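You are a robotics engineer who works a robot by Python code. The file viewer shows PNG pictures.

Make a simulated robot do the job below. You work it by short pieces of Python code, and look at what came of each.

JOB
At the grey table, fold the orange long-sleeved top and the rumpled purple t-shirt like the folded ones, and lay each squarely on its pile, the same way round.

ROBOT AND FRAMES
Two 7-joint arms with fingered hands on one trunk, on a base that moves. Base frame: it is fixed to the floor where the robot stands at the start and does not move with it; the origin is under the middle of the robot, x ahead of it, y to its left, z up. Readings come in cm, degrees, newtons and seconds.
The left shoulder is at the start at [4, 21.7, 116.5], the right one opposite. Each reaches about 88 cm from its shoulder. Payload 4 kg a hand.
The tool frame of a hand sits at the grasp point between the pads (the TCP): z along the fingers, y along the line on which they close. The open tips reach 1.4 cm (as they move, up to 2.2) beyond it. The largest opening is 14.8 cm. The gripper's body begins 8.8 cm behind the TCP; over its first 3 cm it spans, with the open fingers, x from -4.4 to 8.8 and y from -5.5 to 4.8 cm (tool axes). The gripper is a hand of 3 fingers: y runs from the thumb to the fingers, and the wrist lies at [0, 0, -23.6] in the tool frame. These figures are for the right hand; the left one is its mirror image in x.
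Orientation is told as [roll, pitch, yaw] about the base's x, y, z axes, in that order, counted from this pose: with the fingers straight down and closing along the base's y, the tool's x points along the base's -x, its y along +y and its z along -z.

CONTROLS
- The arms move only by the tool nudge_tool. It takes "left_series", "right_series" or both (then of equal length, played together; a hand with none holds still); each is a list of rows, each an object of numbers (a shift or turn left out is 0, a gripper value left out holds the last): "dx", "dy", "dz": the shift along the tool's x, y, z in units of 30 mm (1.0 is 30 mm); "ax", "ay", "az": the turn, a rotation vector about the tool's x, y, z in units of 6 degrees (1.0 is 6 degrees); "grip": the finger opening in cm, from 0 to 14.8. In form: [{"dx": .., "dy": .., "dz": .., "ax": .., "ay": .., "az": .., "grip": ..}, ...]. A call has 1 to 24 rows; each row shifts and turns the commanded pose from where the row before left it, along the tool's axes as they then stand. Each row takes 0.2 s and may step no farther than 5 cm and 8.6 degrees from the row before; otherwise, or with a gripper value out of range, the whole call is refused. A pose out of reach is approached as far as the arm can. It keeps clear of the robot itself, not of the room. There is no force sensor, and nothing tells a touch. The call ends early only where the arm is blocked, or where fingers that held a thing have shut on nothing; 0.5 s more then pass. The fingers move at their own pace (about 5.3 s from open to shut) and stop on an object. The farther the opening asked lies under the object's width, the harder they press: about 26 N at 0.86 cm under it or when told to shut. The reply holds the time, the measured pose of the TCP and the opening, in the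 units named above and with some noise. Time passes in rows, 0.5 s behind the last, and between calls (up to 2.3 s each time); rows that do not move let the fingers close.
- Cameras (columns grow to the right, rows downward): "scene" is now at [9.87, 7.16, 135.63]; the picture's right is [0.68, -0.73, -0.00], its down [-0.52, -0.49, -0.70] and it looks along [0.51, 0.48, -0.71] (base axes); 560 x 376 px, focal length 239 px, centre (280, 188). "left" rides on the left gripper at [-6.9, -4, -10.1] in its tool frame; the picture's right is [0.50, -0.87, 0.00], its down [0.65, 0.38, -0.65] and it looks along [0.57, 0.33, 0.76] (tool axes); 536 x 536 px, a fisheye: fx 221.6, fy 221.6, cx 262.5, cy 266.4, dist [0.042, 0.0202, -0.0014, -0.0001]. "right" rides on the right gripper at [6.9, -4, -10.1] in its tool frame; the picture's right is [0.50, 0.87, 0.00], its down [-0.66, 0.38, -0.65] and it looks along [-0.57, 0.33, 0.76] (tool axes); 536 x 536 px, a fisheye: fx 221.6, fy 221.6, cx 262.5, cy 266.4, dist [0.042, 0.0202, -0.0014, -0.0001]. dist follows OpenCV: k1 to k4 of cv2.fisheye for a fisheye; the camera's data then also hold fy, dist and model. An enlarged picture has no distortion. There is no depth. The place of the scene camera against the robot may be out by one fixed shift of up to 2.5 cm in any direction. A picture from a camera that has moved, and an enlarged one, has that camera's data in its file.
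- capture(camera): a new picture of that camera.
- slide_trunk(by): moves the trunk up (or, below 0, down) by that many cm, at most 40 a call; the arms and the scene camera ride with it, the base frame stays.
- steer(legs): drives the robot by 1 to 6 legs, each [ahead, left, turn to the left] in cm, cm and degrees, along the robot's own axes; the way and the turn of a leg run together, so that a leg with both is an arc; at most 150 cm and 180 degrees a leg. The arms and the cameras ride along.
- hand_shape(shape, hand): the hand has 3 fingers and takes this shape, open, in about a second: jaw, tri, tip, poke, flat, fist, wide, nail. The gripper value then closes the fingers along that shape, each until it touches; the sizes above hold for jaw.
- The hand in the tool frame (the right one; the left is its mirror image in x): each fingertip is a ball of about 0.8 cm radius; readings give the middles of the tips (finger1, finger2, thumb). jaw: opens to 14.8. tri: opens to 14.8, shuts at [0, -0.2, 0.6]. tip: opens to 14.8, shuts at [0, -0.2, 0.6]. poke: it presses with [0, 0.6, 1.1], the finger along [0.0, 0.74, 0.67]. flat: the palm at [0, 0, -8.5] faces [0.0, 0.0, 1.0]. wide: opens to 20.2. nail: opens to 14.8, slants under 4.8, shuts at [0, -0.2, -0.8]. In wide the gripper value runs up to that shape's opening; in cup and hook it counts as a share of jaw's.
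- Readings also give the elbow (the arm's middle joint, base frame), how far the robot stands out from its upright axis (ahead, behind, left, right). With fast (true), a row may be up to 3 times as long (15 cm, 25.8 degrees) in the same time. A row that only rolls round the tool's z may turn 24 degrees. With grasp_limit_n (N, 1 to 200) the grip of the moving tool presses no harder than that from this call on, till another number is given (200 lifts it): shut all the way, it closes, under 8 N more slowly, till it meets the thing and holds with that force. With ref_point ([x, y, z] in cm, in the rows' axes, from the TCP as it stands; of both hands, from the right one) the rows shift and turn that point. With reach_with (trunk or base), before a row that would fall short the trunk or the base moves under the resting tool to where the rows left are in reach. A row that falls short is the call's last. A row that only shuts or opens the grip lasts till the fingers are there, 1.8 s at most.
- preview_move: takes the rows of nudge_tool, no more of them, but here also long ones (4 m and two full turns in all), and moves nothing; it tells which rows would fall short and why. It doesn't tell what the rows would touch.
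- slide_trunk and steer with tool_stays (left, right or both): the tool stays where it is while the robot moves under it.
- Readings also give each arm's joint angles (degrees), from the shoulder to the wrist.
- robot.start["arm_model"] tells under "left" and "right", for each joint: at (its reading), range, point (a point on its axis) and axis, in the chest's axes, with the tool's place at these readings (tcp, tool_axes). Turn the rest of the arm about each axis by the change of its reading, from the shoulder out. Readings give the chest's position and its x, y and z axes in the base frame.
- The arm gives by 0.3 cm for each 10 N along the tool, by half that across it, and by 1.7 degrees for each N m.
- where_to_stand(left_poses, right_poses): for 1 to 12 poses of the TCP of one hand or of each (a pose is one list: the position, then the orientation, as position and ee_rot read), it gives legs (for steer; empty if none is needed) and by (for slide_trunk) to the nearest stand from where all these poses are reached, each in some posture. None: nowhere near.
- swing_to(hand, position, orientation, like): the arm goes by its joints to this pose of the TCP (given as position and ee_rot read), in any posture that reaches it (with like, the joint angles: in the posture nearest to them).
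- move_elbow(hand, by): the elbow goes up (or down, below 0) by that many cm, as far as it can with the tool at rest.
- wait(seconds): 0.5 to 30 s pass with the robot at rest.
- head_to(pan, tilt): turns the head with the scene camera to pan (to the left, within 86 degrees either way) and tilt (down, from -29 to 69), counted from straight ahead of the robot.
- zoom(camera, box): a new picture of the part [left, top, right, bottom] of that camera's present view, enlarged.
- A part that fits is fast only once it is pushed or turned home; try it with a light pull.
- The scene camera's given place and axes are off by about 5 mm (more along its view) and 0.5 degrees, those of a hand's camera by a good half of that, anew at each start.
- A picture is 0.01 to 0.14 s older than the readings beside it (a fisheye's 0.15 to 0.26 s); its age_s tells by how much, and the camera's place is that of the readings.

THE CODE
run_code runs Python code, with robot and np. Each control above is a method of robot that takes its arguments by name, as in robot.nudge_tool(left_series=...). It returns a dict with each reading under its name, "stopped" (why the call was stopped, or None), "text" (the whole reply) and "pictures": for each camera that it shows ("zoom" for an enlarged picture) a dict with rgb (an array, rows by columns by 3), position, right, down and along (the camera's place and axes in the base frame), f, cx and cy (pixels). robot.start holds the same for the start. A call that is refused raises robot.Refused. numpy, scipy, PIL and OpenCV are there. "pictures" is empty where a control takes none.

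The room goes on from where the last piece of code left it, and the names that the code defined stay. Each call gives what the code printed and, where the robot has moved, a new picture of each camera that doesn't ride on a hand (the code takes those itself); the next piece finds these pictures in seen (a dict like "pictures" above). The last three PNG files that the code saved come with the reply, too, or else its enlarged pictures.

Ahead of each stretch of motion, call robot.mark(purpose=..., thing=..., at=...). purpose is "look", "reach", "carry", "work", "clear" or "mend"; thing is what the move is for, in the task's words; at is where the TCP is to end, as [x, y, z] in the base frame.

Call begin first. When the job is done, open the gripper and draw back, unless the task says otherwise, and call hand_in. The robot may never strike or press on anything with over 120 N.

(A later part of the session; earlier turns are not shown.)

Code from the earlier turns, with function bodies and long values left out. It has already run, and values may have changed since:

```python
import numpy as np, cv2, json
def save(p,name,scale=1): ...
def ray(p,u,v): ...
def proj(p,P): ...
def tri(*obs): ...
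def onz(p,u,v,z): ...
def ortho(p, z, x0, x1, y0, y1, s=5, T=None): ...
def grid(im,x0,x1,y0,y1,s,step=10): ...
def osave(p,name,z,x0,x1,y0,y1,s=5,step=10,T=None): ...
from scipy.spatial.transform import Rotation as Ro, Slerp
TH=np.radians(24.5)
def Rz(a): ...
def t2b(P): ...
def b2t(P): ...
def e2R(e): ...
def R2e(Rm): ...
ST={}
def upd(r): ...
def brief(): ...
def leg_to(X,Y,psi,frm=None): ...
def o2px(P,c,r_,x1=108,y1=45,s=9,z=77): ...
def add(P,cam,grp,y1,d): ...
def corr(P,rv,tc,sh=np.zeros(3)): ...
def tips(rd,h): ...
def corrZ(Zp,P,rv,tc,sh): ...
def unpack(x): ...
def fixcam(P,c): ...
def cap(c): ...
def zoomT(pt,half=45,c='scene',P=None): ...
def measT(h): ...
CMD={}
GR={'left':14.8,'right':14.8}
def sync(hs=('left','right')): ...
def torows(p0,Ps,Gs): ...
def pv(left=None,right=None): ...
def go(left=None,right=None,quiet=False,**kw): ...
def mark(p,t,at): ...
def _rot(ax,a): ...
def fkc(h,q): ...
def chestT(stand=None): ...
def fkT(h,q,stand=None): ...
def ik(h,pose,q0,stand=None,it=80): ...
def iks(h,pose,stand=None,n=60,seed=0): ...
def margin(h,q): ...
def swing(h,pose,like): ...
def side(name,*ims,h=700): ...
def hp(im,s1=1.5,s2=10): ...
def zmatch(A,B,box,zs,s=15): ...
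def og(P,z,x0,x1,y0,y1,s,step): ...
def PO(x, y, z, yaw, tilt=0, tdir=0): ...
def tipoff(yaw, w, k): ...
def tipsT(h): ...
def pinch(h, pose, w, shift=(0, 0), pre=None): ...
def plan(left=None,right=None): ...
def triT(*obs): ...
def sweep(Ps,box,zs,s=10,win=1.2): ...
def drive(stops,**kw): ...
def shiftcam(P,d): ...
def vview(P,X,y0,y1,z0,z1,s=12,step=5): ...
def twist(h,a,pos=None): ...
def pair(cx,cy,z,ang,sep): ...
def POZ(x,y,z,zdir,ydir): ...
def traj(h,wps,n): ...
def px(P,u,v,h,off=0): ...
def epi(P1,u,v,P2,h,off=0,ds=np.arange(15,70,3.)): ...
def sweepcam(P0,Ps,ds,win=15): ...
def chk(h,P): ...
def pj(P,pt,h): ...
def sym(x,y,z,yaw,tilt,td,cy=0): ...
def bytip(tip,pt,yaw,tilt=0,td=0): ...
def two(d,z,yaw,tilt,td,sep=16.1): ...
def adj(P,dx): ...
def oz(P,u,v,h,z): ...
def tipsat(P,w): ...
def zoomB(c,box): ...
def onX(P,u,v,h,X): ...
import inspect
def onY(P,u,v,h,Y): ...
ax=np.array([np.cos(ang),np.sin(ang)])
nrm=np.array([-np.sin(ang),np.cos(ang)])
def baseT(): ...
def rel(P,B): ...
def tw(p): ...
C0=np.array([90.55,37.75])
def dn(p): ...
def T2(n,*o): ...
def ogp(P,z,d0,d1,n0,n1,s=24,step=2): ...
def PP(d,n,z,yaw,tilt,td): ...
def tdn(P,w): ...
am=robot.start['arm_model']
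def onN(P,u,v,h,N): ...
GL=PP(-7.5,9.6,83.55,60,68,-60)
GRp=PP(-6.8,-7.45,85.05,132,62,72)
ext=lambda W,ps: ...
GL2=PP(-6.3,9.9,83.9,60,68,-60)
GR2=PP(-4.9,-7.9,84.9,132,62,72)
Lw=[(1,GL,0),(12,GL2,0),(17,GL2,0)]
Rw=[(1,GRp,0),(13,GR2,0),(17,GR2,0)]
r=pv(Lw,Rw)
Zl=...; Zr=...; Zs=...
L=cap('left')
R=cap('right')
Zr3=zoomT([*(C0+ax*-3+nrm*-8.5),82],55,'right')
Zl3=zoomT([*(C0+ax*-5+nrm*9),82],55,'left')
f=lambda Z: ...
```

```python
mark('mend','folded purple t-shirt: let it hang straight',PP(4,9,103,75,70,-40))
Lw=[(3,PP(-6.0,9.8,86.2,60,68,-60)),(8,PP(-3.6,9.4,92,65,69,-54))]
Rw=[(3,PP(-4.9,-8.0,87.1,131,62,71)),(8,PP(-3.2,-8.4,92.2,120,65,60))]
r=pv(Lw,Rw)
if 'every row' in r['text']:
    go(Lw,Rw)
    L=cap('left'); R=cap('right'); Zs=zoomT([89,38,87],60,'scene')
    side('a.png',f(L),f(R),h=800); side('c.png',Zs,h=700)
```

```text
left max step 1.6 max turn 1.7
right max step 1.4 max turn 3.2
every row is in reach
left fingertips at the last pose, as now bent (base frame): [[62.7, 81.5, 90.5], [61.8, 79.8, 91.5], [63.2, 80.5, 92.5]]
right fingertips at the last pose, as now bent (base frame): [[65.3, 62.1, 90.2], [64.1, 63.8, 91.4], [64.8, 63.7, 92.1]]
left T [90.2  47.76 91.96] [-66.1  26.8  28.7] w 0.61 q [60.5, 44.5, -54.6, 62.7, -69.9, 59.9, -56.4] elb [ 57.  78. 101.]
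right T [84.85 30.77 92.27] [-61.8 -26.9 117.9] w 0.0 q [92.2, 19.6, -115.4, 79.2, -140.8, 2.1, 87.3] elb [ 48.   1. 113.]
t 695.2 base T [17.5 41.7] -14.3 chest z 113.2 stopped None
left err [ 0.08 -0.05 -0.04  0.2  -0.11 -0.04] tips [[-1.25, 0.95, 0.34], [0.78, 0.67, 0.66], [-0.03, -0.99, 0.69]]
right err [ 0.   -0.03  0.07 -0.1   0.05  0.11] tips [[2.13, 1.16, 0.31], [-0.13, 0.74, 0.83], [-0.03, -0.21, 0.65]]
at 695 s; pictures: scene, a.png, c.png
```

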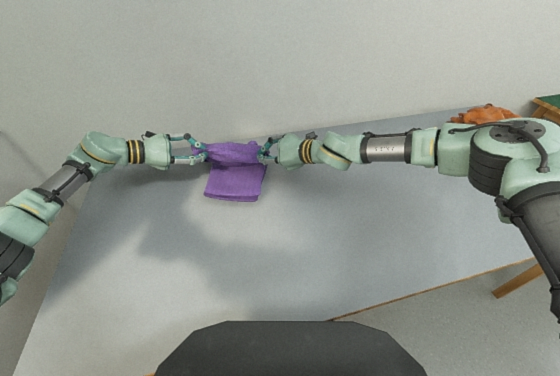

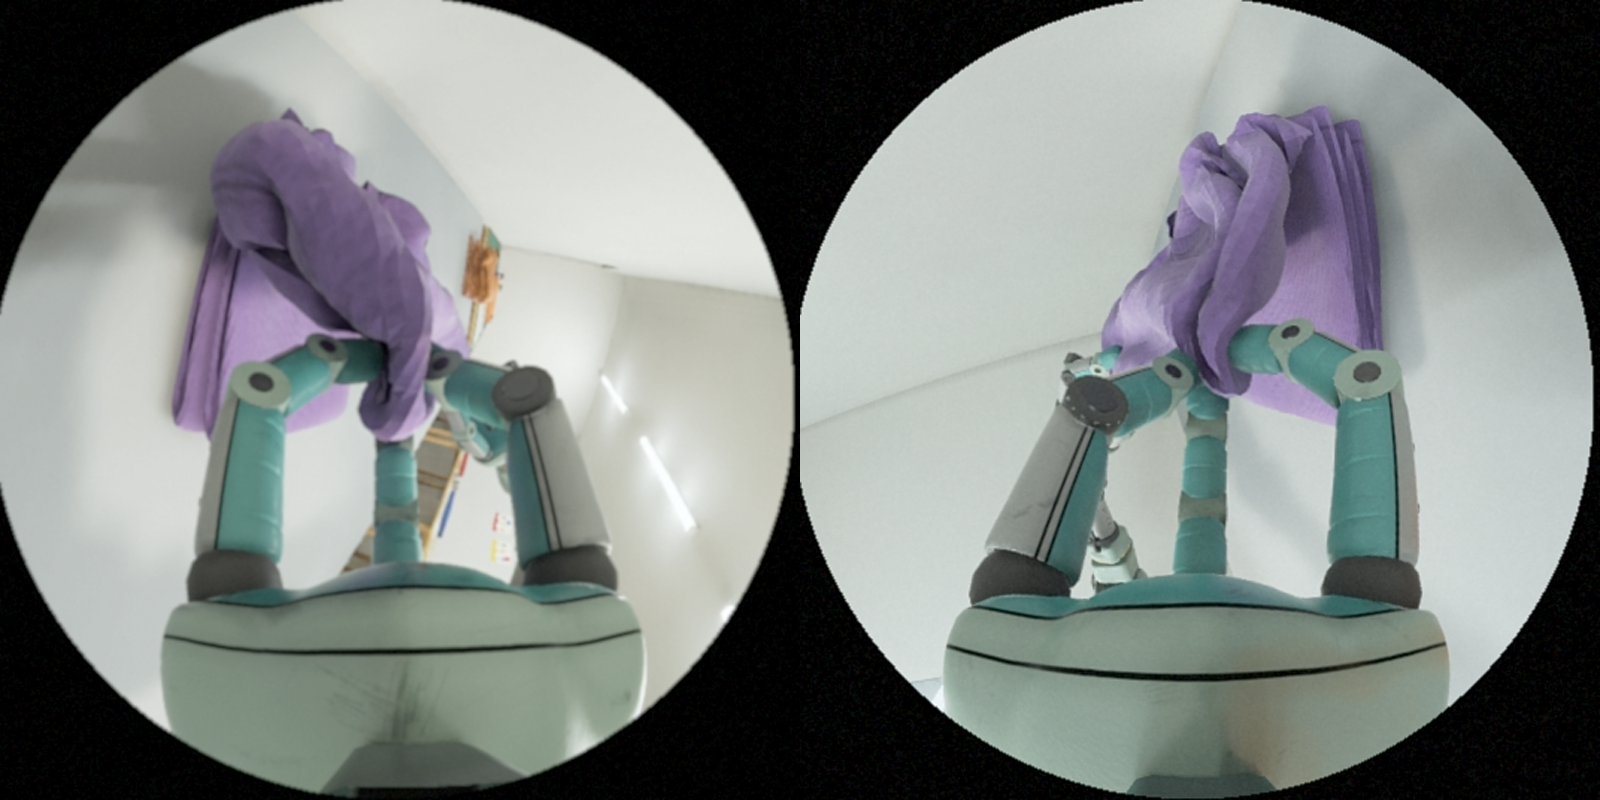

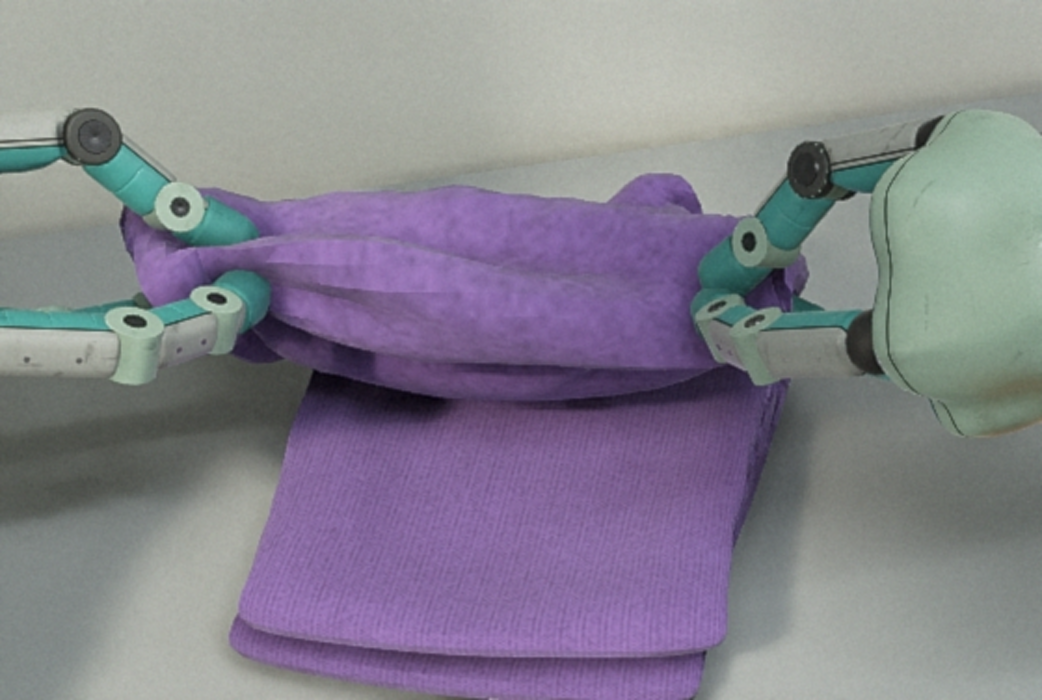

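```python
brief()
Lw=[(5,PP(0.5,9.2,98.5,73,70,-47)),(10,PP(3.0,9.1,105.5,78,70,-42))]
Rw=[(5,PP(0.6,-8.6,98.6,111,67,51)),(10,PP(3.0,-8.7,105.5,105,68,45))]
r=pv(Lw,Rw)
if 'every row' in r['text']:
    mark('mend','folded purple t-shirt: let it hang straight',Lw[-1][1])
    go(Lw,Rw)
    L=cap('left'); R=cap('right'); Zs=zoomT([94,37,95],65,'scene')
    side('a.png',f(L),f(R),h=800); side('c.png',Zs,h=700)
```

```text
left T [90.2  47.76 91.96] [-66.1  26.8  28.7] w 0.61 q [60.5, 44.5, -54.6, 62.7, -69.9, 59.9, -56.4] elb [ 57.  78. 101.]
right T [84.85 30.77 92.27] [-61.8 -26.9 117.9] w 0.0 q [92.2, 19.6, -115.4, 79.2, -140.8, 2.1, 87.3] elb [ 48.   1. 113.]
t 695.2 base T [17.5 41.7] -14.3 chest z 113.2 stopped None
left max step 2.0 max turn 1.9
right max step 2.0 max turn 2.4
every row is in reach
left fingertips at the last pose, as now bent (base frame): [[69.1, 81.9, 104.0], [68.7, 80.1, 105.0], [69.9, 81.1, 106.1]]
right fingertips at the last pose, as now bent (base frame): [[71.2, 62.3, 103.5], [70.5, 64.2, 104.7], [71.1, 64.0, 105.5]]
left T [ 96.3   45.45 105.47] [-67.2  28.   40.6] w 0.62 q [77.0, 41.9, -60.3, 62.8, -80.4, 51.9, -27.6] elb [ 60.  76. 108.]
right T [ 90.56  28.45 105.57] [-64.7 -27.6 104.3] w 0.0 q [104.1, 16.3, -113.2, 75.9, -134.0, 16.9, 88.0] elb [ 48.   4. 121.]
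t 698.7 base T [17.5 41.7] -14.3 chest z 113.3 stopped None
left err [ 0.02  0.02 -0.03  0.   -0.02 -0.07] tips [[-1.31, 0.89, 0.43], [0.78, 0.67, 0.66], [-0.03, -0.99, 0.69]]
right err [-0.07 -0.1   0.07  0.29  0.02  0.  ] tips [[2.08, 1.11, 0.33], [-0.06, 0.89, 0.86], [0.0, -0.13, 0.71]]
at 699 s; pictures: scene, a.png, c.png
```

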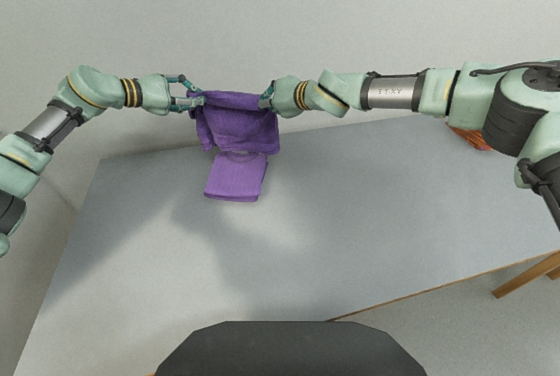

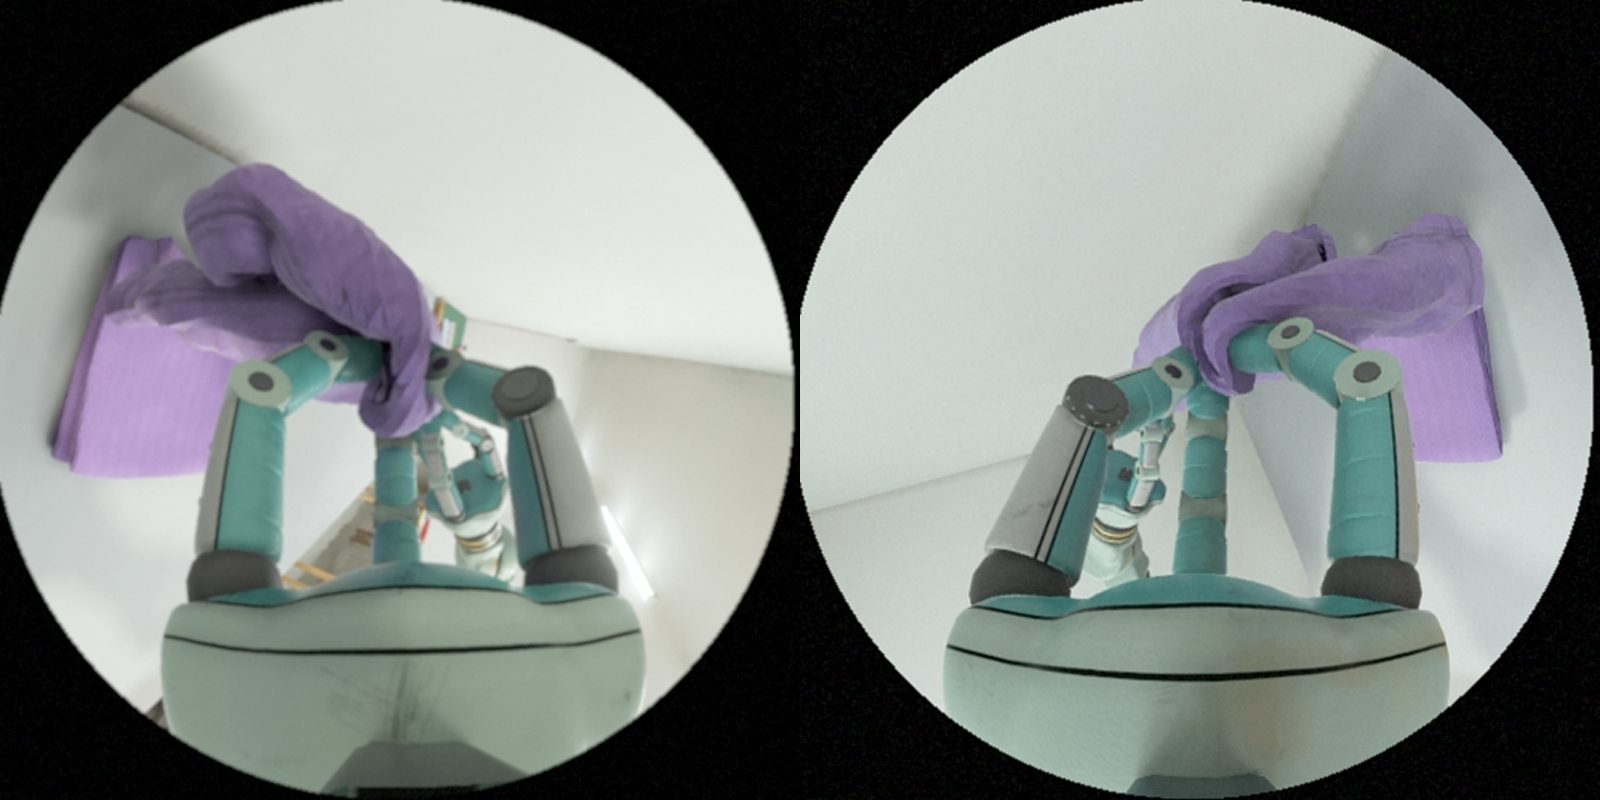

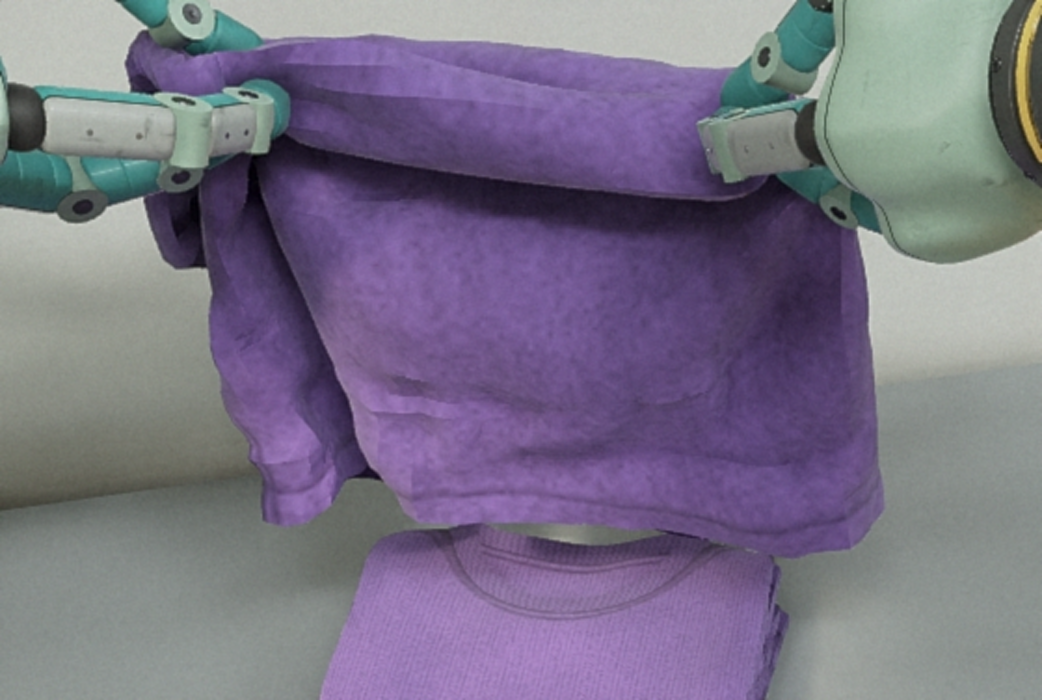

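```python
Zl=zoomT([*(C0+ax*7+nrm*8),95],105,'left'); Zr=zoomT([*(C0+ax*7+nrm*-8),95],105,'right')
side('a.png',f(Zl),f(Zr),h=800)
print(dn(b2t(L['position'])),dn(b2t(R['position'])))
T2('hem left corner',px(L,108,320,800),px(Zs,265,520,700))
T2('hem right corner',px(R,1465-800,222,800),px(Zs,882,510,700))
T2('L shoulder',px(L,188,215,800),px(Zs,180,267,700))
def onD(P,u,v,h,D):
    k=np.asarray(P['rgb']).shape[0]/h; z0=b2t(P['position'])[2]
    a=b2t(onz(P,u*k,v*k,z0-3.)); c=b2t(P['position'])
    g=lambda p: np.array([(p[:2]-C0)@ax,(p[:2]-C0)@nrm,p[2]]); a=g(a); c=g(c); t=(D-c[0])/(a[0]-c[0]); return (c+t*(a-c)).round(1)
for D in (3,6): print(D,[onD(Zs,u,v,700,D).tolist() for u,v in ((265,520),(415,520),(600,530),(790,555),(882,510),(210,320),(875,370))])
```

```text
[  1.2  21.4 108.9] [  1.7 -21.3 109.3]
hem left corner [96.7 47.7 87.6] d,n,z [ 2.7 11.4 87.6] [0.21, 0.21]
hem right corner [94.3 23.3 85.5] d,n,z [  8.1 -12.5  85.5] [0.37, 0.37]
L shoulder [101.9  48.9  96.2] d,n,z [ 7.2 14.2 96.2] [0.29, 0.29]
3 [[3.0, 11.7, 87.1], [3.0, 5.6, 87.5], [3.0, -1.9, 87.5], [3.0, -9.5, 86.7], [3.0, -13.2, 89.1], [3.0, 11.8, 96.3], [3.0, -12.9, 95.4]]
6 [[6.0, 13.2, 84.8], [6.0, 6.7, 85.2], [6.0, -1.2, 85.2], [6.0, -9.2, 84.4], [6.0, -13.0, 86.9], [6.0, 13.2, 94.4], [6.0, -12.7, 93.5]]
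at 701 s; pictures: a.png
```

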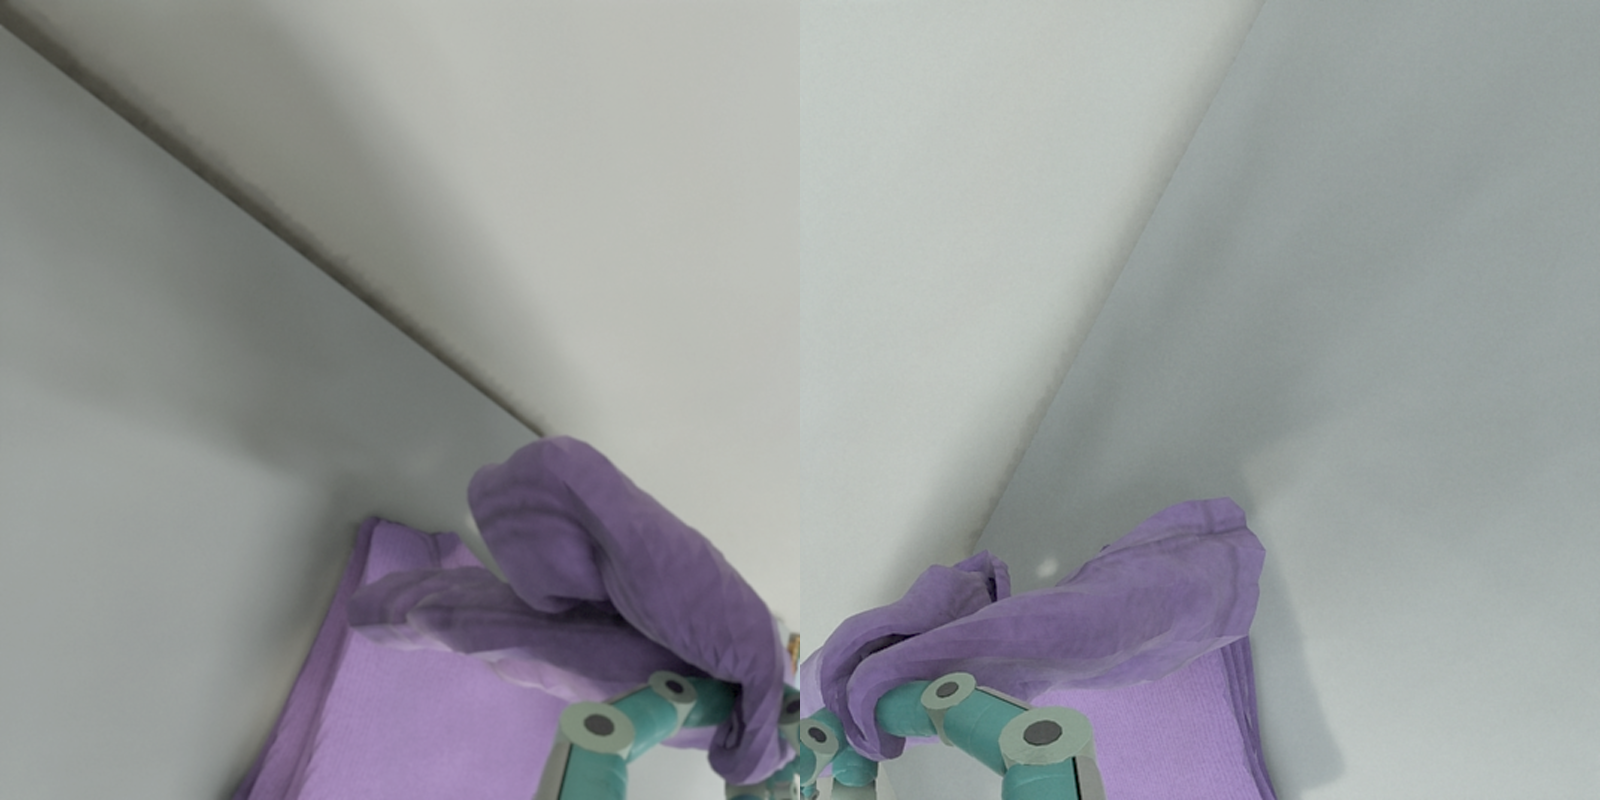

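```python
mark('mend','purple t-shirt: back to the table to refold it',[63,9,82])
drive([(16.8,0,0)])
print(CMD)
def mir(x,y,z,yaw,tilt,td,cy=0): return sym(x,y,z,yaw,tilt,td,cy)
W=[(9,(83,8.9,100.5,70,68,-52),1.5),(13,(80,8.9,96,66,67,-56),0),(19,(71,8.9,88,62,64,-60),0),(25,(62,8.9,83,58,58,-64),0)]
Lw=[(n,sym(*p,cy)[0]) for n,p,cy in W]; Rw=[(n,sym(*p,cy)[1]) for n,p,cy in W]
r=pv(Lw,Rw)
S=cap('scene'); side('a.png',S,h=752)
```

```text
left T [ 91.82  22.83 105.42] [-67.3  28.1  54.8] w 0.62 q [77.0, 42.0, -60.3, 62.7, -80.4, 52.0, -27.7] elb [ 49.  44. 108.]
right T [ 90.38   4.96 105.53] [-64.7 -27.6 118.4] w 0.0 q [104.0, 16.3, -113.1, 76.0, -134.2, 17.0, 88.0] elb [ 55. -30. 121.]
t 704.3 base T [16.2 -0.7] -0.4 chest z 113.3 stopped None
{'left': array([ 91.82372789,  22.82659844, 105.42      , -67.3       ,  28.1       ,  54.8       ]), 'right': array([ 90.38276357,   4.95502264, 105.53      , -64.7       , -27.6       , 118.4       ])}
left max step 2.4 max turn 1.6
right max step 2.3 max turn 1.6
every row is in reach
left fingertips at the last pose, as now bent (base frame): [[53.0, 34.6, 81.5], [52.5, 32.7, 82.4], [54.0, 33.5, 83.3]]
right fingertips at the last pose, as now bent (base frame): [[61.4, 16.6, 81.1], [59.7, 17.9, 81.9], [60.3, 18.2, 82.7]]
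at 704 s; pictures: scene, a.png
```

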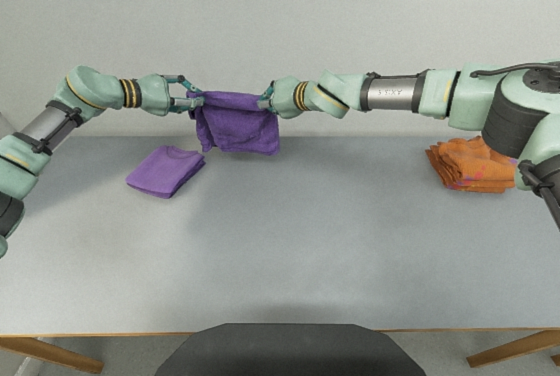

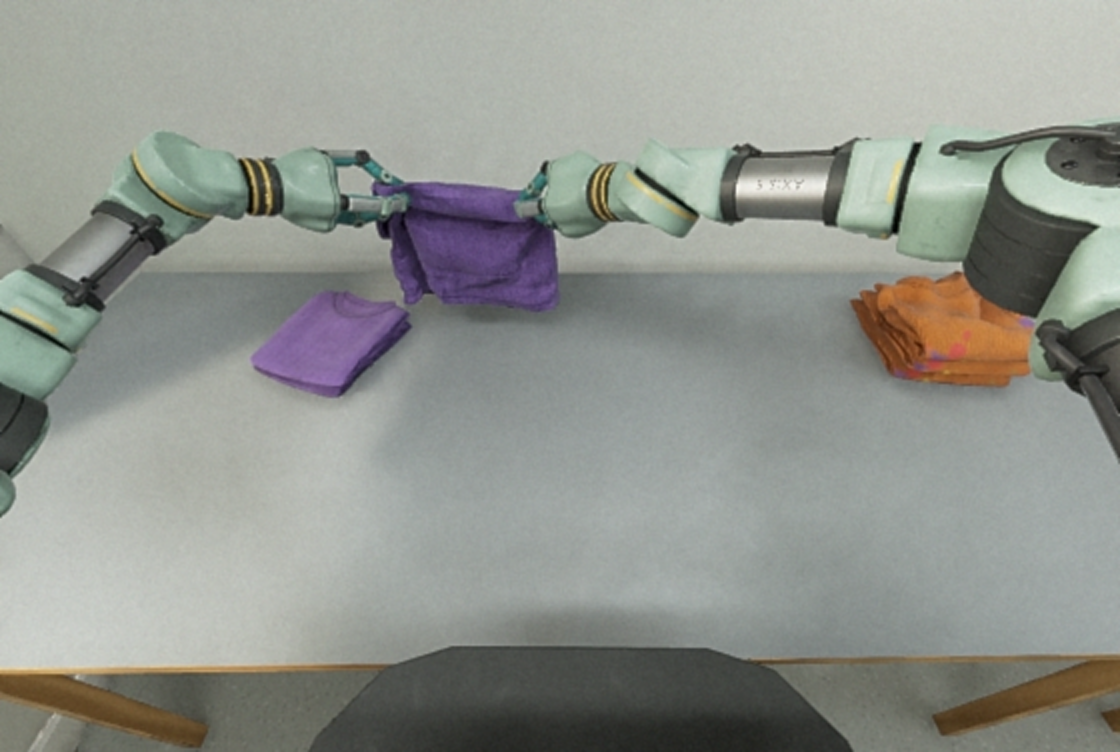

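```python
go(Lw,Rw)
L=cap('left'); R=cap('right'); Zs=zoomT([71,0,80],85,'scene')
side('a.png',f(L),f(R),h=750); side('b.png',Zs,h=750); side('c.png',np.asarray(og(Zs,80,52,92,-22,22,20,2)),h=800)
```

```text
left T [62.03  8.78 83.01] [-53.6  26.8  44.3] w 0.64 q [49.7, 57.0, -74.5, 121.5, -124.4, 31.1, 22.2] elb [ 38.  50. 100.]
right T [62.1  -9.02 82.99] [-53.6 -26.9 135.6] w 0.0 q [73.2, 55.1, -105.1, 120.9, -142.7, 16.5, 55.1] elb [ 42. -51. 106.]
t 712.5 base T [16.2 -0.8] -0.4 chest z 113.31 stopped None
left err [ 0.03 -0.12  0.01  0.02  0.09 -0.02] tips [[-1.33, 0.81, 0.43], [0.75, 0.68, 0.7], [0.02, -0.95, 0.57]]
right err [ 0.1  -0.12 -0.01  0.02 -0.19 -0.08] tips [[1.96, 1.21, 0.19], [-0.07, 0.81, 0.73], [0.0, -0.13, 0.71]]
at 712 s; pictures: scene, a.png, b.png, c.png
```

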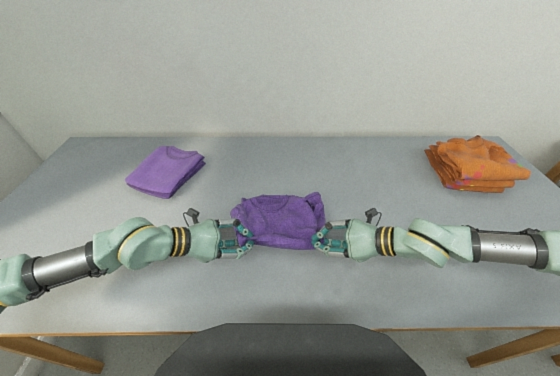

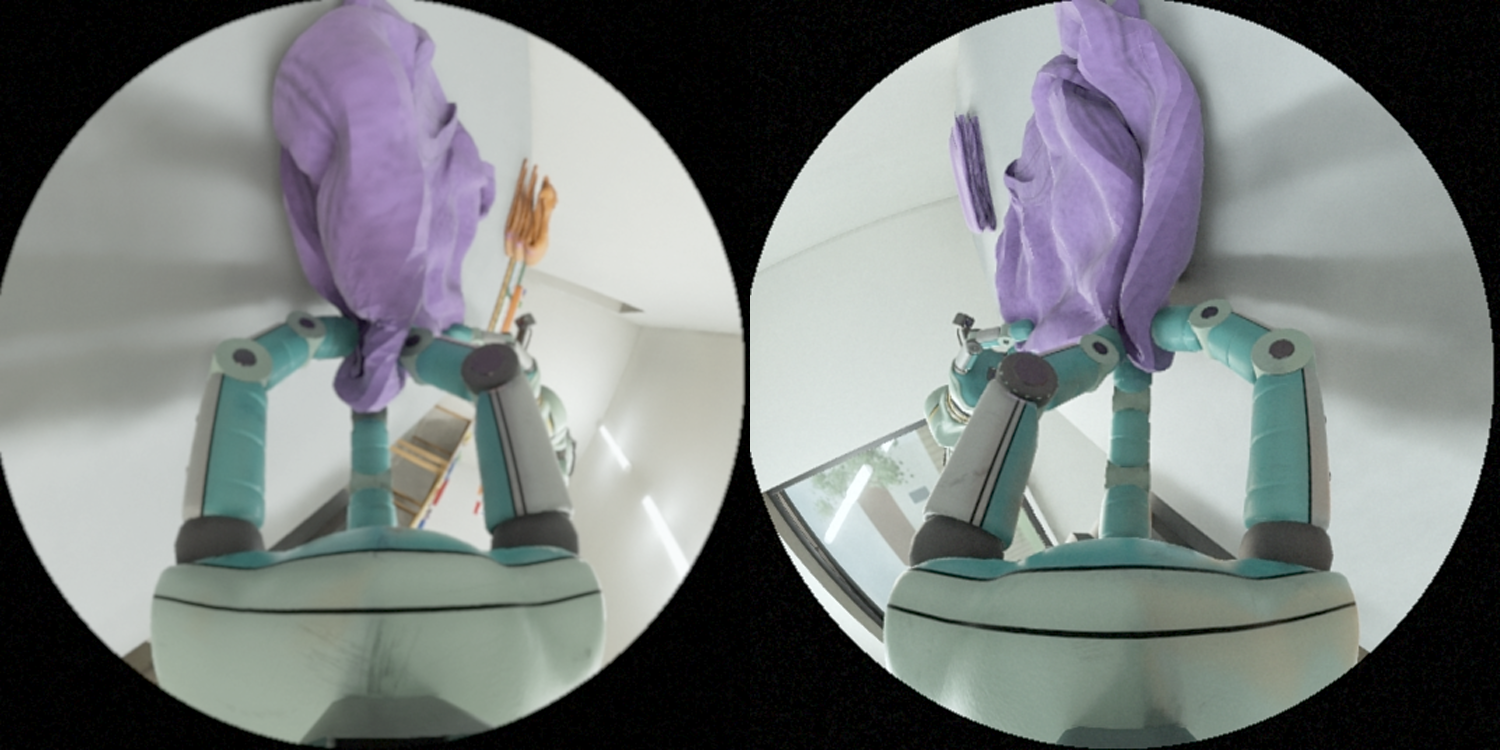

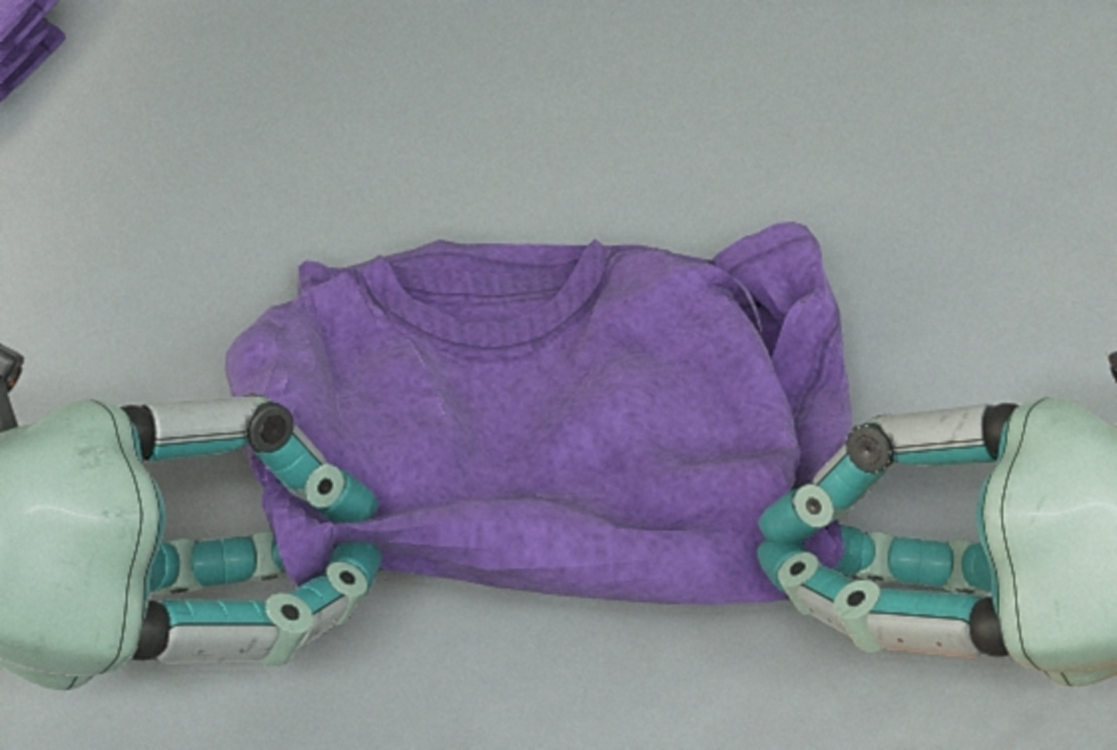

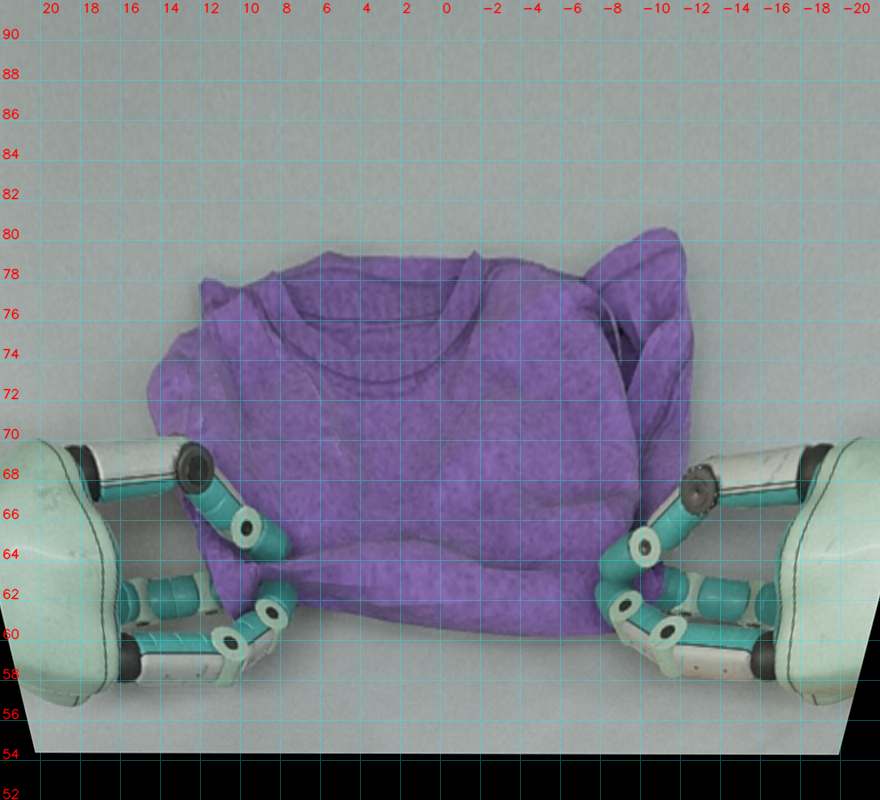

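```python
mark('mend','purple t-shirt: open the half fold',[74,14,88])
W=[(1,(62,8.9,82.8,58,58,-64),5.5),(8,(61.7,9.2,83.2,58,58,-64),5.5),(13,(60.5,14.5,84.5,62,56,-66),5.0)]
Lw=[(n,sym(*p)[0],g) for n,p,g in W]+[(20,PO(66,18,90,112,42,-78),5),(29,PO(73.5,15,88.5,180,25,-90),5)]
Rw=[(n,sym(*p)[1],g) for n,p,g in W]+[(20,PO(67,-15.5,90,68,42,78),5),(29,PO(75.5,-10.5,88.5,0,25,90),5)]
r=pv(Lw,Rw)
if 'every row' in r['text']:
    go(Lw,Rw)
    Zl=zoomT([74,10,81],100,'left'); Zr=zoomT([75,-6,81],100,'right'); Zs=zoomT([71,1,80],80,'scene')
    side('a.png',f(Zl),f(Zr),h=800); side('b.png',Zs,h=750); side('c.png',np.asarray(og(Zs,81.5,52,92,-22,22,20,2)),h=800)
```

```text
left max step 1.2 max turn 8.1
right max step 1.2 max turn 8.1
every row is in reach
left fingertips at the last pose, as now bent (base frame): [[59.9, 42.6, 88.5], [61.8, 43.4, 88.2], [60.5, 44.6, 87.5]]
right fingertips at the last pose, as now bent (base frame): [[70.9, 21.9, 88.8], [72.8, 22.7, 88.1], [73.1, 21.9, 87.8]]
left T [62.22 16.45 87.07] [-31.1  41.9  67.5] w 4.94 q [61.6, 66.1, -76.0, 117.9, -93.3, 44.2, 17.1] elb [ 36.  53. 106.]
right T [ 62.42 -15.13  86.82] [-33.7 -41.4 115. ] w 5.02 q [112.0, 50.7, -146.6, 118.3, -164.3, -6.8, 124.4] elb [ 43. -49. 120.]
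t 720.0 base T [16.2 -0.8] -0.4 chest z 113.29 stopped None
left err [ -11.28    1.45   -1.43  -56.1    41.9  -112.5 ] tips [[-2.85, 1.69, 0.6], [2.98, 1.72, 0.62], [0.03, -3.33, 0.52]]
right err [-13.08  -4.63  -1.68 -58.7  -41.4  115.  ] tips [[2.8, 1.62, 0.64], [-2.81, 1.76, 0.63], [0.01, -3.26, 0.61]]
at 720 s; pictures: scene, a.png, b.png, c.png
```

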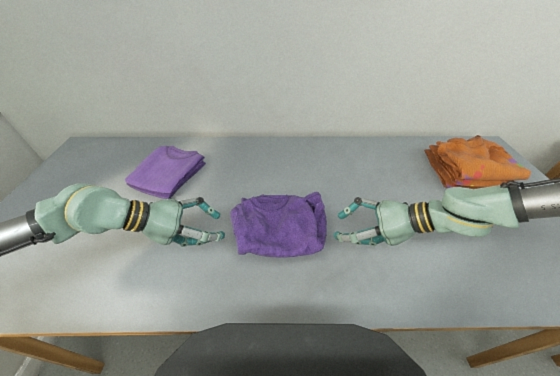

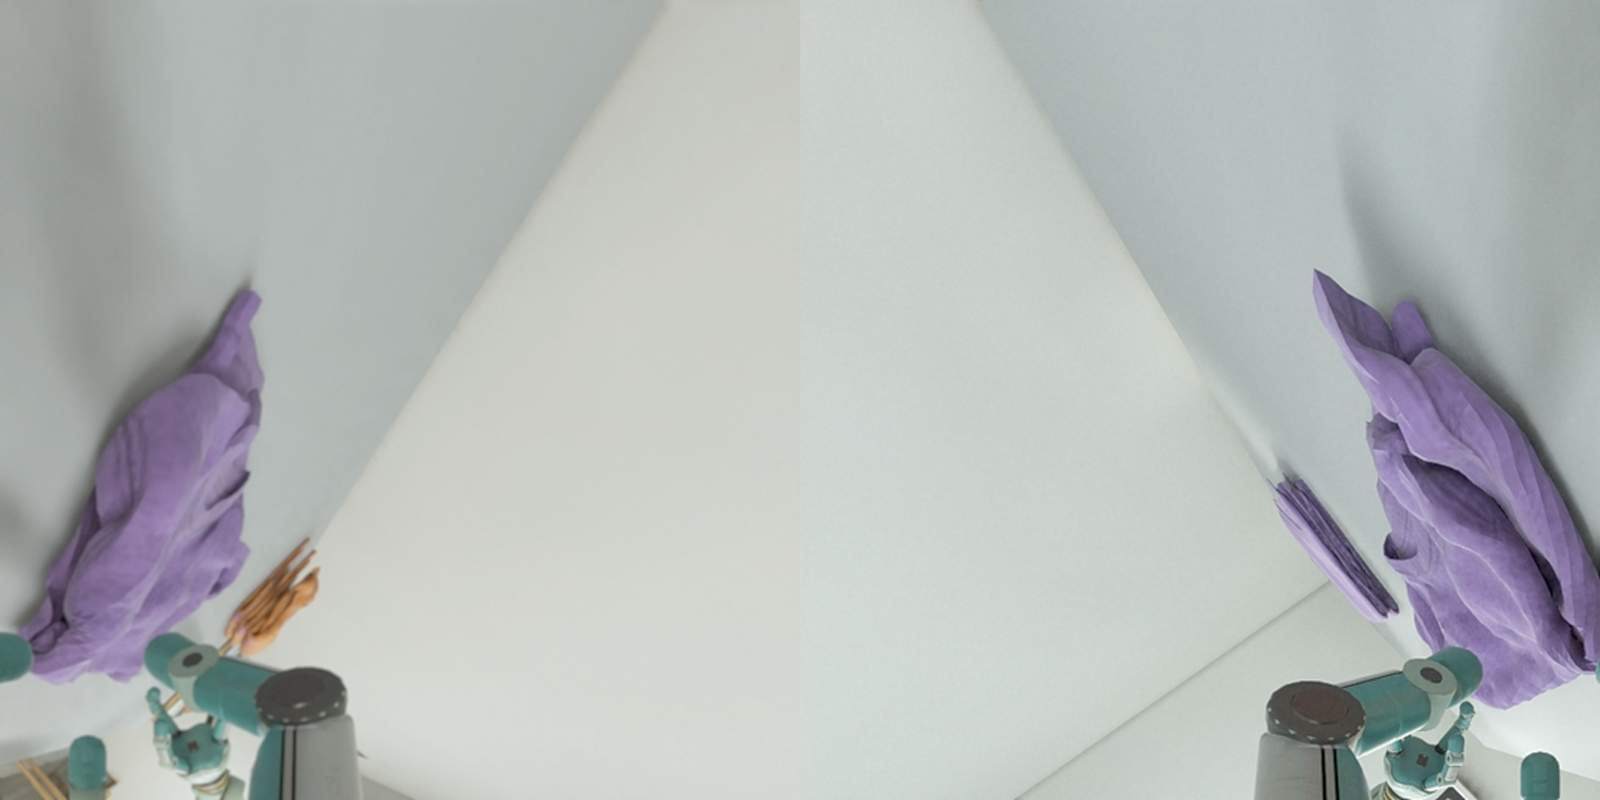

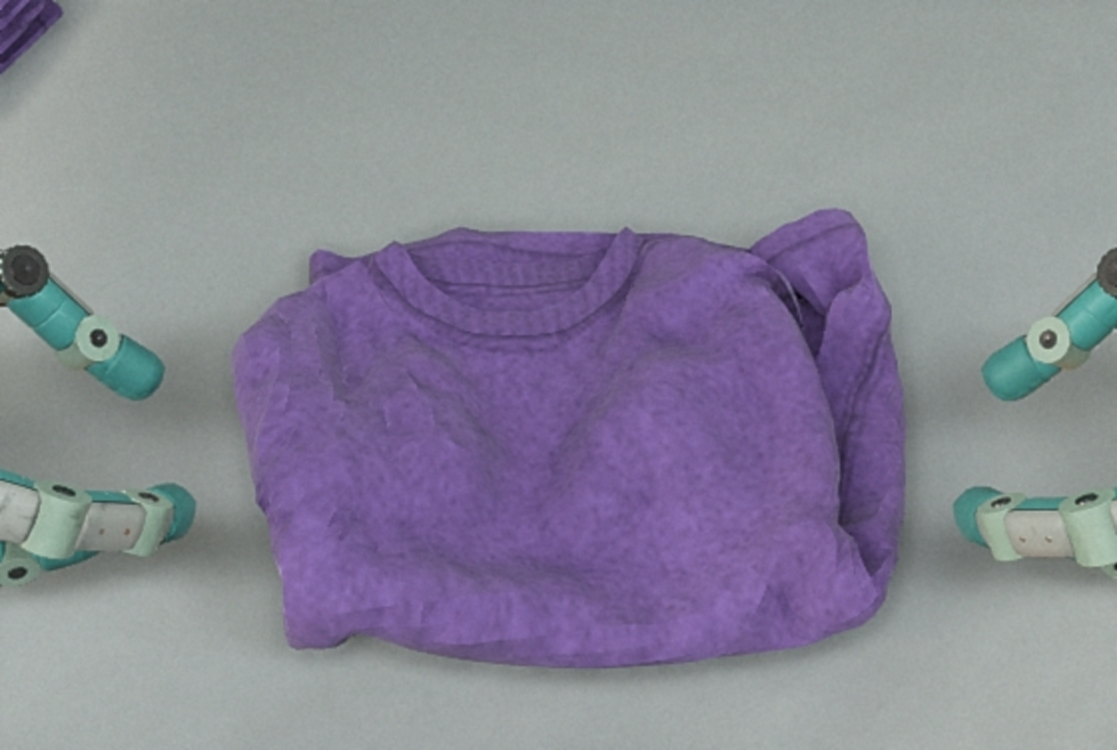

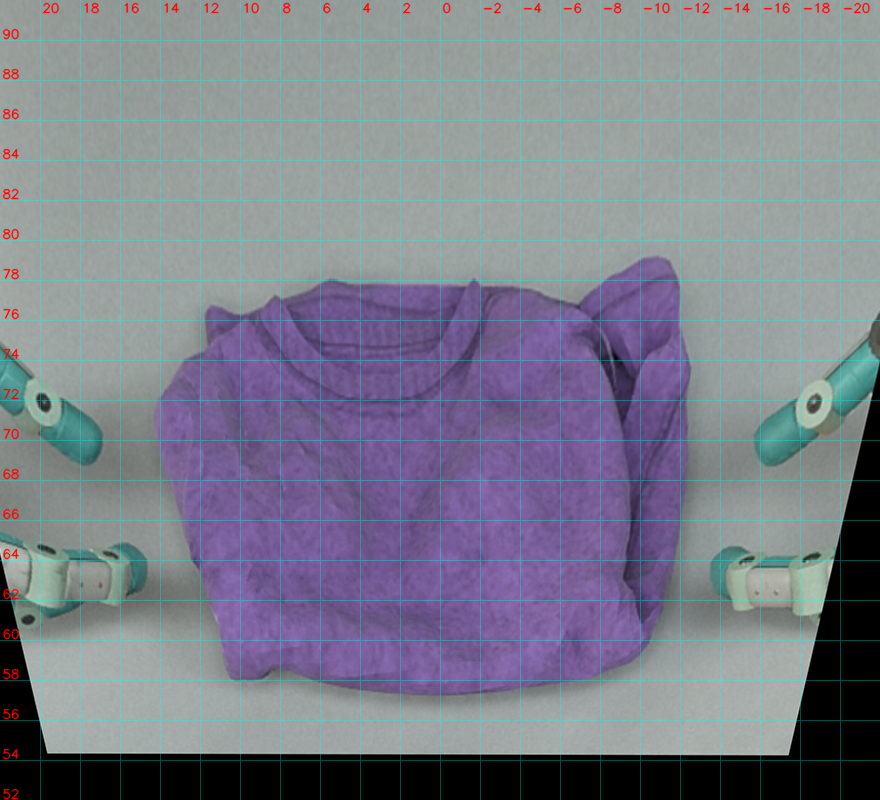

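```python
print(ST['text'][:900])
sync(); print(CMD)
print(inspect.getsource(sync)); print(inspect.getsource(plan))
Lw=[(6,PO(66.5,17.5,90,122,40,-78),5),(14,PO(73.5,15,88.5,180,25,-90),5)]
Rw=[(6,PO(67,-15,90,62,40,78),5),(14,PO(75.5,-10.5,88.5,0,25,90),5)]
r=pv(Lw,Rw)
```

```text
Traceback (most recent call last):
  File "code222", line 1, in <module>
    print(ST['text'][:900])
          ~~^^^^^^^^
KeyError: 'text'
at 720 s; pictures: none, as the robot has not moved
```

```python
sync(); print(CMD)
Lw=[(6,PO(66.5,17.5,90,122,40,-78),5),(14,PO(73.5,15,88.5,180,25,-90),5)]
Rw=[(6,PO(67,-15,90,62,40,78),5),(14,PO(75.5,-10.5,88.5,0,25,90),5)]
r=pv(Lw,Rw)
```

```text
{'left': array([ 62.22311479,  16.44739753,  87.07      , -31.1       ,  41.9       ,  67.5       ]), 'right': array([ 62.41733946, -15.12597221,  86.82      , -33.7       , -41.4       , 115.        ])}
left max step 0.9 max turn 7.6
right max step 1.2 max turn 8.2
right hand would fall short: row 2, 3, 4, 5, 6, 7, 8, 9, 10, 12, 14, 16, 18 (row 2: joint 3, 5 at its end (1 is at the shoulder); short by 0.3 cm and 2.0 degrees; another posture of the arm reaches the last pose; with reach_with the robot looks for a place from which the rows are in reach)
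left fingertips at the last pose, as now bent (base frame): [[58.8, 41.3, 88.7], [64.0, 43.7, 88.7], [59.5, 46.6, 86.6]]
right fingertips at the last pose, as now bent (base frame): [[69.8, 22.2, 88.6], [74.9, 24.6, 88.6], [74.2, 19.3, 86.5]]
at 720 s; pictures: scene
```

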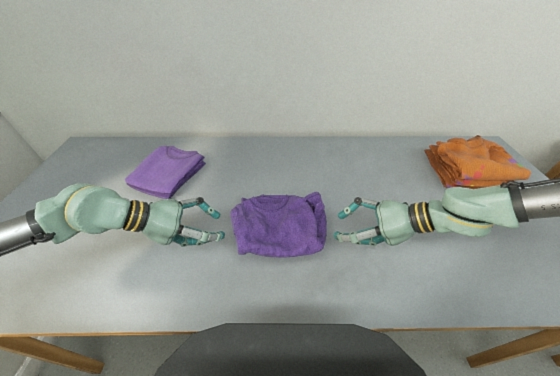

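```python
r=upd(robot.move_elbow(hand='right',by=-13)); print(r['text'][:300]); sync(); brief()
r=pv(Lw,Rw)
if 'every row' in r['text']:
    r=go(Lw,Rw)
    Zl=zoomT([74,10,81],100,'left'); Zr=zoomT([75,-6,81],100,'right'); Zs2=zoomT([71,1,80],80,'scene')
    side('a.png',f(Zl),f(Zr),h=800); side('b.png',Zs2,h=750)
```

```text
time_s: 720.5
left_position: [49.8, 40.77, 87.06]
left_ee_rot: [-31.2, 41.9, 92.0]
left_width: 4.94
left_shape: jaw
left_fingertips: [[-2.85, 1.69, 0.6], [2.98, 1.72, 0.62], [0.03, -3.33, 0.52]]
left_joint angles: [61.6, 66.1, -76.0, 117.9, -93.3, 44.2, 17.1]
left_elbow: [10.9, 63.6, 105.7]
right_po
left T [62.22 16.45 87.06] [-31.2  41.9  67.5] w 4.94 q [61.6, 66.1, -76.0, 117.9, -93.3, 44.2, 17.1] elb [ 36.  53. 106.]
right T [ 62.38 -15.11  86.82] [-33.6 -41.3 114.9] w 5.02 q [112.0, 50.7, -146.7, 118.4, -164.2, -6.6, 124.3] elb [ 43. -49. 120.]
t 720.5 base T [16.2 -0.8] -0.4 chest z 113.29 stopped None
left max step 0.9 max turn 7.6
right max step 1.2 max turn 8.2
right hand would fall short: row 2, 3, 4, 5, 6, 7, 8, 9, 10, 12, 14, 16, 18 (row 2: joint 3, 5 at its end (1 is at the shoulder); short by 0.3 cm and 2.0 degrees; another posture of the arm reaches the last pose; with reach_with the robot looks for a place from which the rows are in reach)
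left fingertips at the last pose, as now bent (base frame): [[58.8, 41.3, 88.7], [64.0, 43.7, 88.7], [59.5, 46.6, 86.6]]
right fingertips at the last pose, as now bent (base frame): [[69.9, 22.2, 88.6], [74.9, 24.6, 88.7], [74.2, 19.3, 86.5]]
at 721 s; pictures: scene
```

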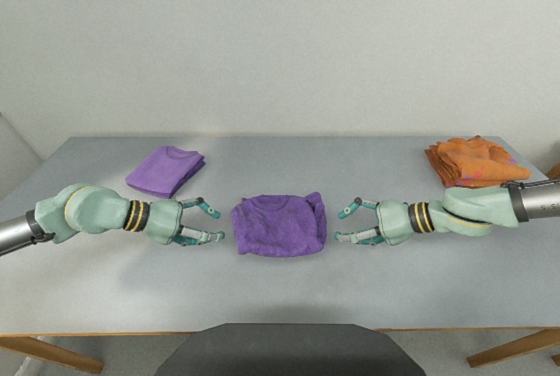

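```python
print([k for k in ST if 'chest' in k])
from scipy.optimize import least_squares
def FK(h,q):
    m=am[h]; Rm=np.eye(3); t=np.zeros(3); pts=[]
    for p,a,q0,qq in zip(m['point'],m['axis'],m['at'],q):
        p=np.array(p); pts.append(Rm@p+t)
        Rj=Ro.from_rotvec(np.array(a)*np.radians(qq-q0)).as_matrix()
        t=Rm@(p-Rj@p)+t; Rm=Rm@Rj
    pos=Rm@np.array(m['tcp'])+t; Rt=Rm@np.array(m['tool_axes']).T
    ck=[k for k in ST if 'chest' in k and k!='chest position']
    Cx=np.array(ST[ck[0]]).T if len(ck)==1 else np.array([ST[k] for k in ck]).T
    c=np.array(ST['chest position'])
    return b2t(c+Cx@pos), Rz(-TH)@Cx@Rt, [b2t(c+Cx@p) for p in pts]
q0=np.array(ST['right_joint angles']); p,Rt,_=FK('right',q0); print(p.round(2),R2e(Rt).round(1))
def IK(h,P,like):
    Rg=e2R(P[3:])
    def res(q):
        p,Rt,_=FK(h,q); return np.r_[p-np.array(P[:3]),30*Ro.from_matrix(Rt@Rg.T).as_rotvec(),0.002*(q-like)]
    return least_squares(res,np.array(like,float)).x
TG=PO(75.5,-10.5,88.5,0,25,90)
q1=IK('right',TG,[90,25,-105,78,-85,65,110]); print(q1.round(1))
for s in np.linspace(0,1,11):
    p,Rt,pts=FK('right',q0+(q1-q0)*s); T=tipsat([*p,*R2e(Rt)],5); cam=p+Rt@np.array([6.9,-4,-10.1])
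    print(round(s,1),p.round(1),'lowest tip',T[T[:,2].argmin()],'cam z',cam[2].round(1))
```

```text
['chest position', 'chest axes']
[ 62.08 -15.31  86.99] [-33.9 -41.3 115. ]
[  94.3   27.8 -105.4   72.8  -82.4   73.3  105.9]
0.0 [ 62.1 -15.3  87. ] lowest tip [ 61.7 -16.8  84. ] cam z 90.4
0.1 [ 67.8 -16.1  87.3] lowest tip [ 67.1 -17.6  84.4] cam z 90.8
0.2 [ 72.7 -17.2  87.7] lowest tip [ 71.6 -18.5  84.8] cam z 91.2
0.3 [ 76.6 -18.4  87.8] lowest tip [ 75.  -19.4  85. ] cam z 91.5
0.4 [ 79.3 -19.4  87.8] lowest tip [ 77.4 -20.   85.1] cam z 91.7
0.5 [ 80.9 -19.9  87.6] lowest tip [ 78.7 -20.   85.1] cam z 91.7
0.6 [ 81.4 -19.7  87.2] lowest tip [ 78.9 -19.4  85. ] cam z 91.9
0.7 [ 81.  -18.6  86.8] lowest tip [ 78.2 -17.9  85. ] cam z 92.2
0.8 [ 79.7 -16.7  86.7] lowest tip [ 76.8 -15.5  85.4] cam z 92.9
0.9 [ 77.8 -13.9  87.2] lowest tip [ 78.3 -16.8  85.6] cam z 94.1
1.0 [ 75.5 -10.5  88.5] lowest tip [ 75.5 -13.2  86.6] cam z 96.0
at 721 s; pictures: none, as the robot has not moved
```

```python
mark('mend','purple t-shirt: open the half fold',TG)
r=upd(robot.swing_to(hand='right',position=t2b(TG[:3]).round(2).tolist(),orientation=np.round(R2e(Rz(TH)@e2R(TG[3:])),2).tolist(),like=q1.round(1).tolist()))
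sync(['right']); brief()
r=pv(Lw,None)
if 'every row' in r['text']:
    r=go(Lw,None)
    Zl=zoomT([74,10,81],100,'left'); Zr=zoomT([75,-6,81],100,'right'); Zs2=zoomT([71,1,80],80,'scene')
    side('a.png',f(Zl),f(Zr),h=800); side('b.png',Zs2,h=750)
```

```text
left T [62.22 16.51 87.04] [-31.2  42.   67.5] w 4.94 q [61.3, 66.1, -76.1, 117.9, -93.4, 43.9, 17.0] elb [ 36.  53. 106.]
right T [ 75.55 -10.53  88.54] [24.8 -0.1  0.1] w 5.02 q [94.0, 28.8, -104.4, 74.5, -84.0, 73.4, 106.9] elb [ 53. -37. 115.]
t 723.9 base T [16.2 -0.8] -0.4 chest z 113.53 stopped None
left max step 0.9 max turn 7.7
every row is in reach
left fingertips at the last pose, as now bent (base frame): [[58.7, 41.3, 88.7], [64.0, 43.7, 88.7], [59.5, 46.6, 86.6]]
left T [73.44 14.97 88.48] [ 24.9   0.1 180. ] w 4.94 q [83.2, 39.1, -84.5, 82.3, -102.6, 87.3, 105.0] elb [ 51.  42. 110.]
right T [ 75.54 -10.58  88.46] [24.8 -0.1  0.1] w 5.02 q [94.0, 28.9, -104.4, 74.8, -84.1, 73.2, 107.2] elb [ 53. -37. 115.]
t 730.8 base T [16.2 -0.8] -0.4 chest z 113.53 stopped None
left err [-0.06 -0.03 -0.02 -0.1   0.1   0.  ] tips [[-2.85, 1.69, 0.6], [2.98, 1.72, 0.62], [0.03, -3.33, 0.52]]
at 731 s; pictures: scene, a.png, b.png
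```

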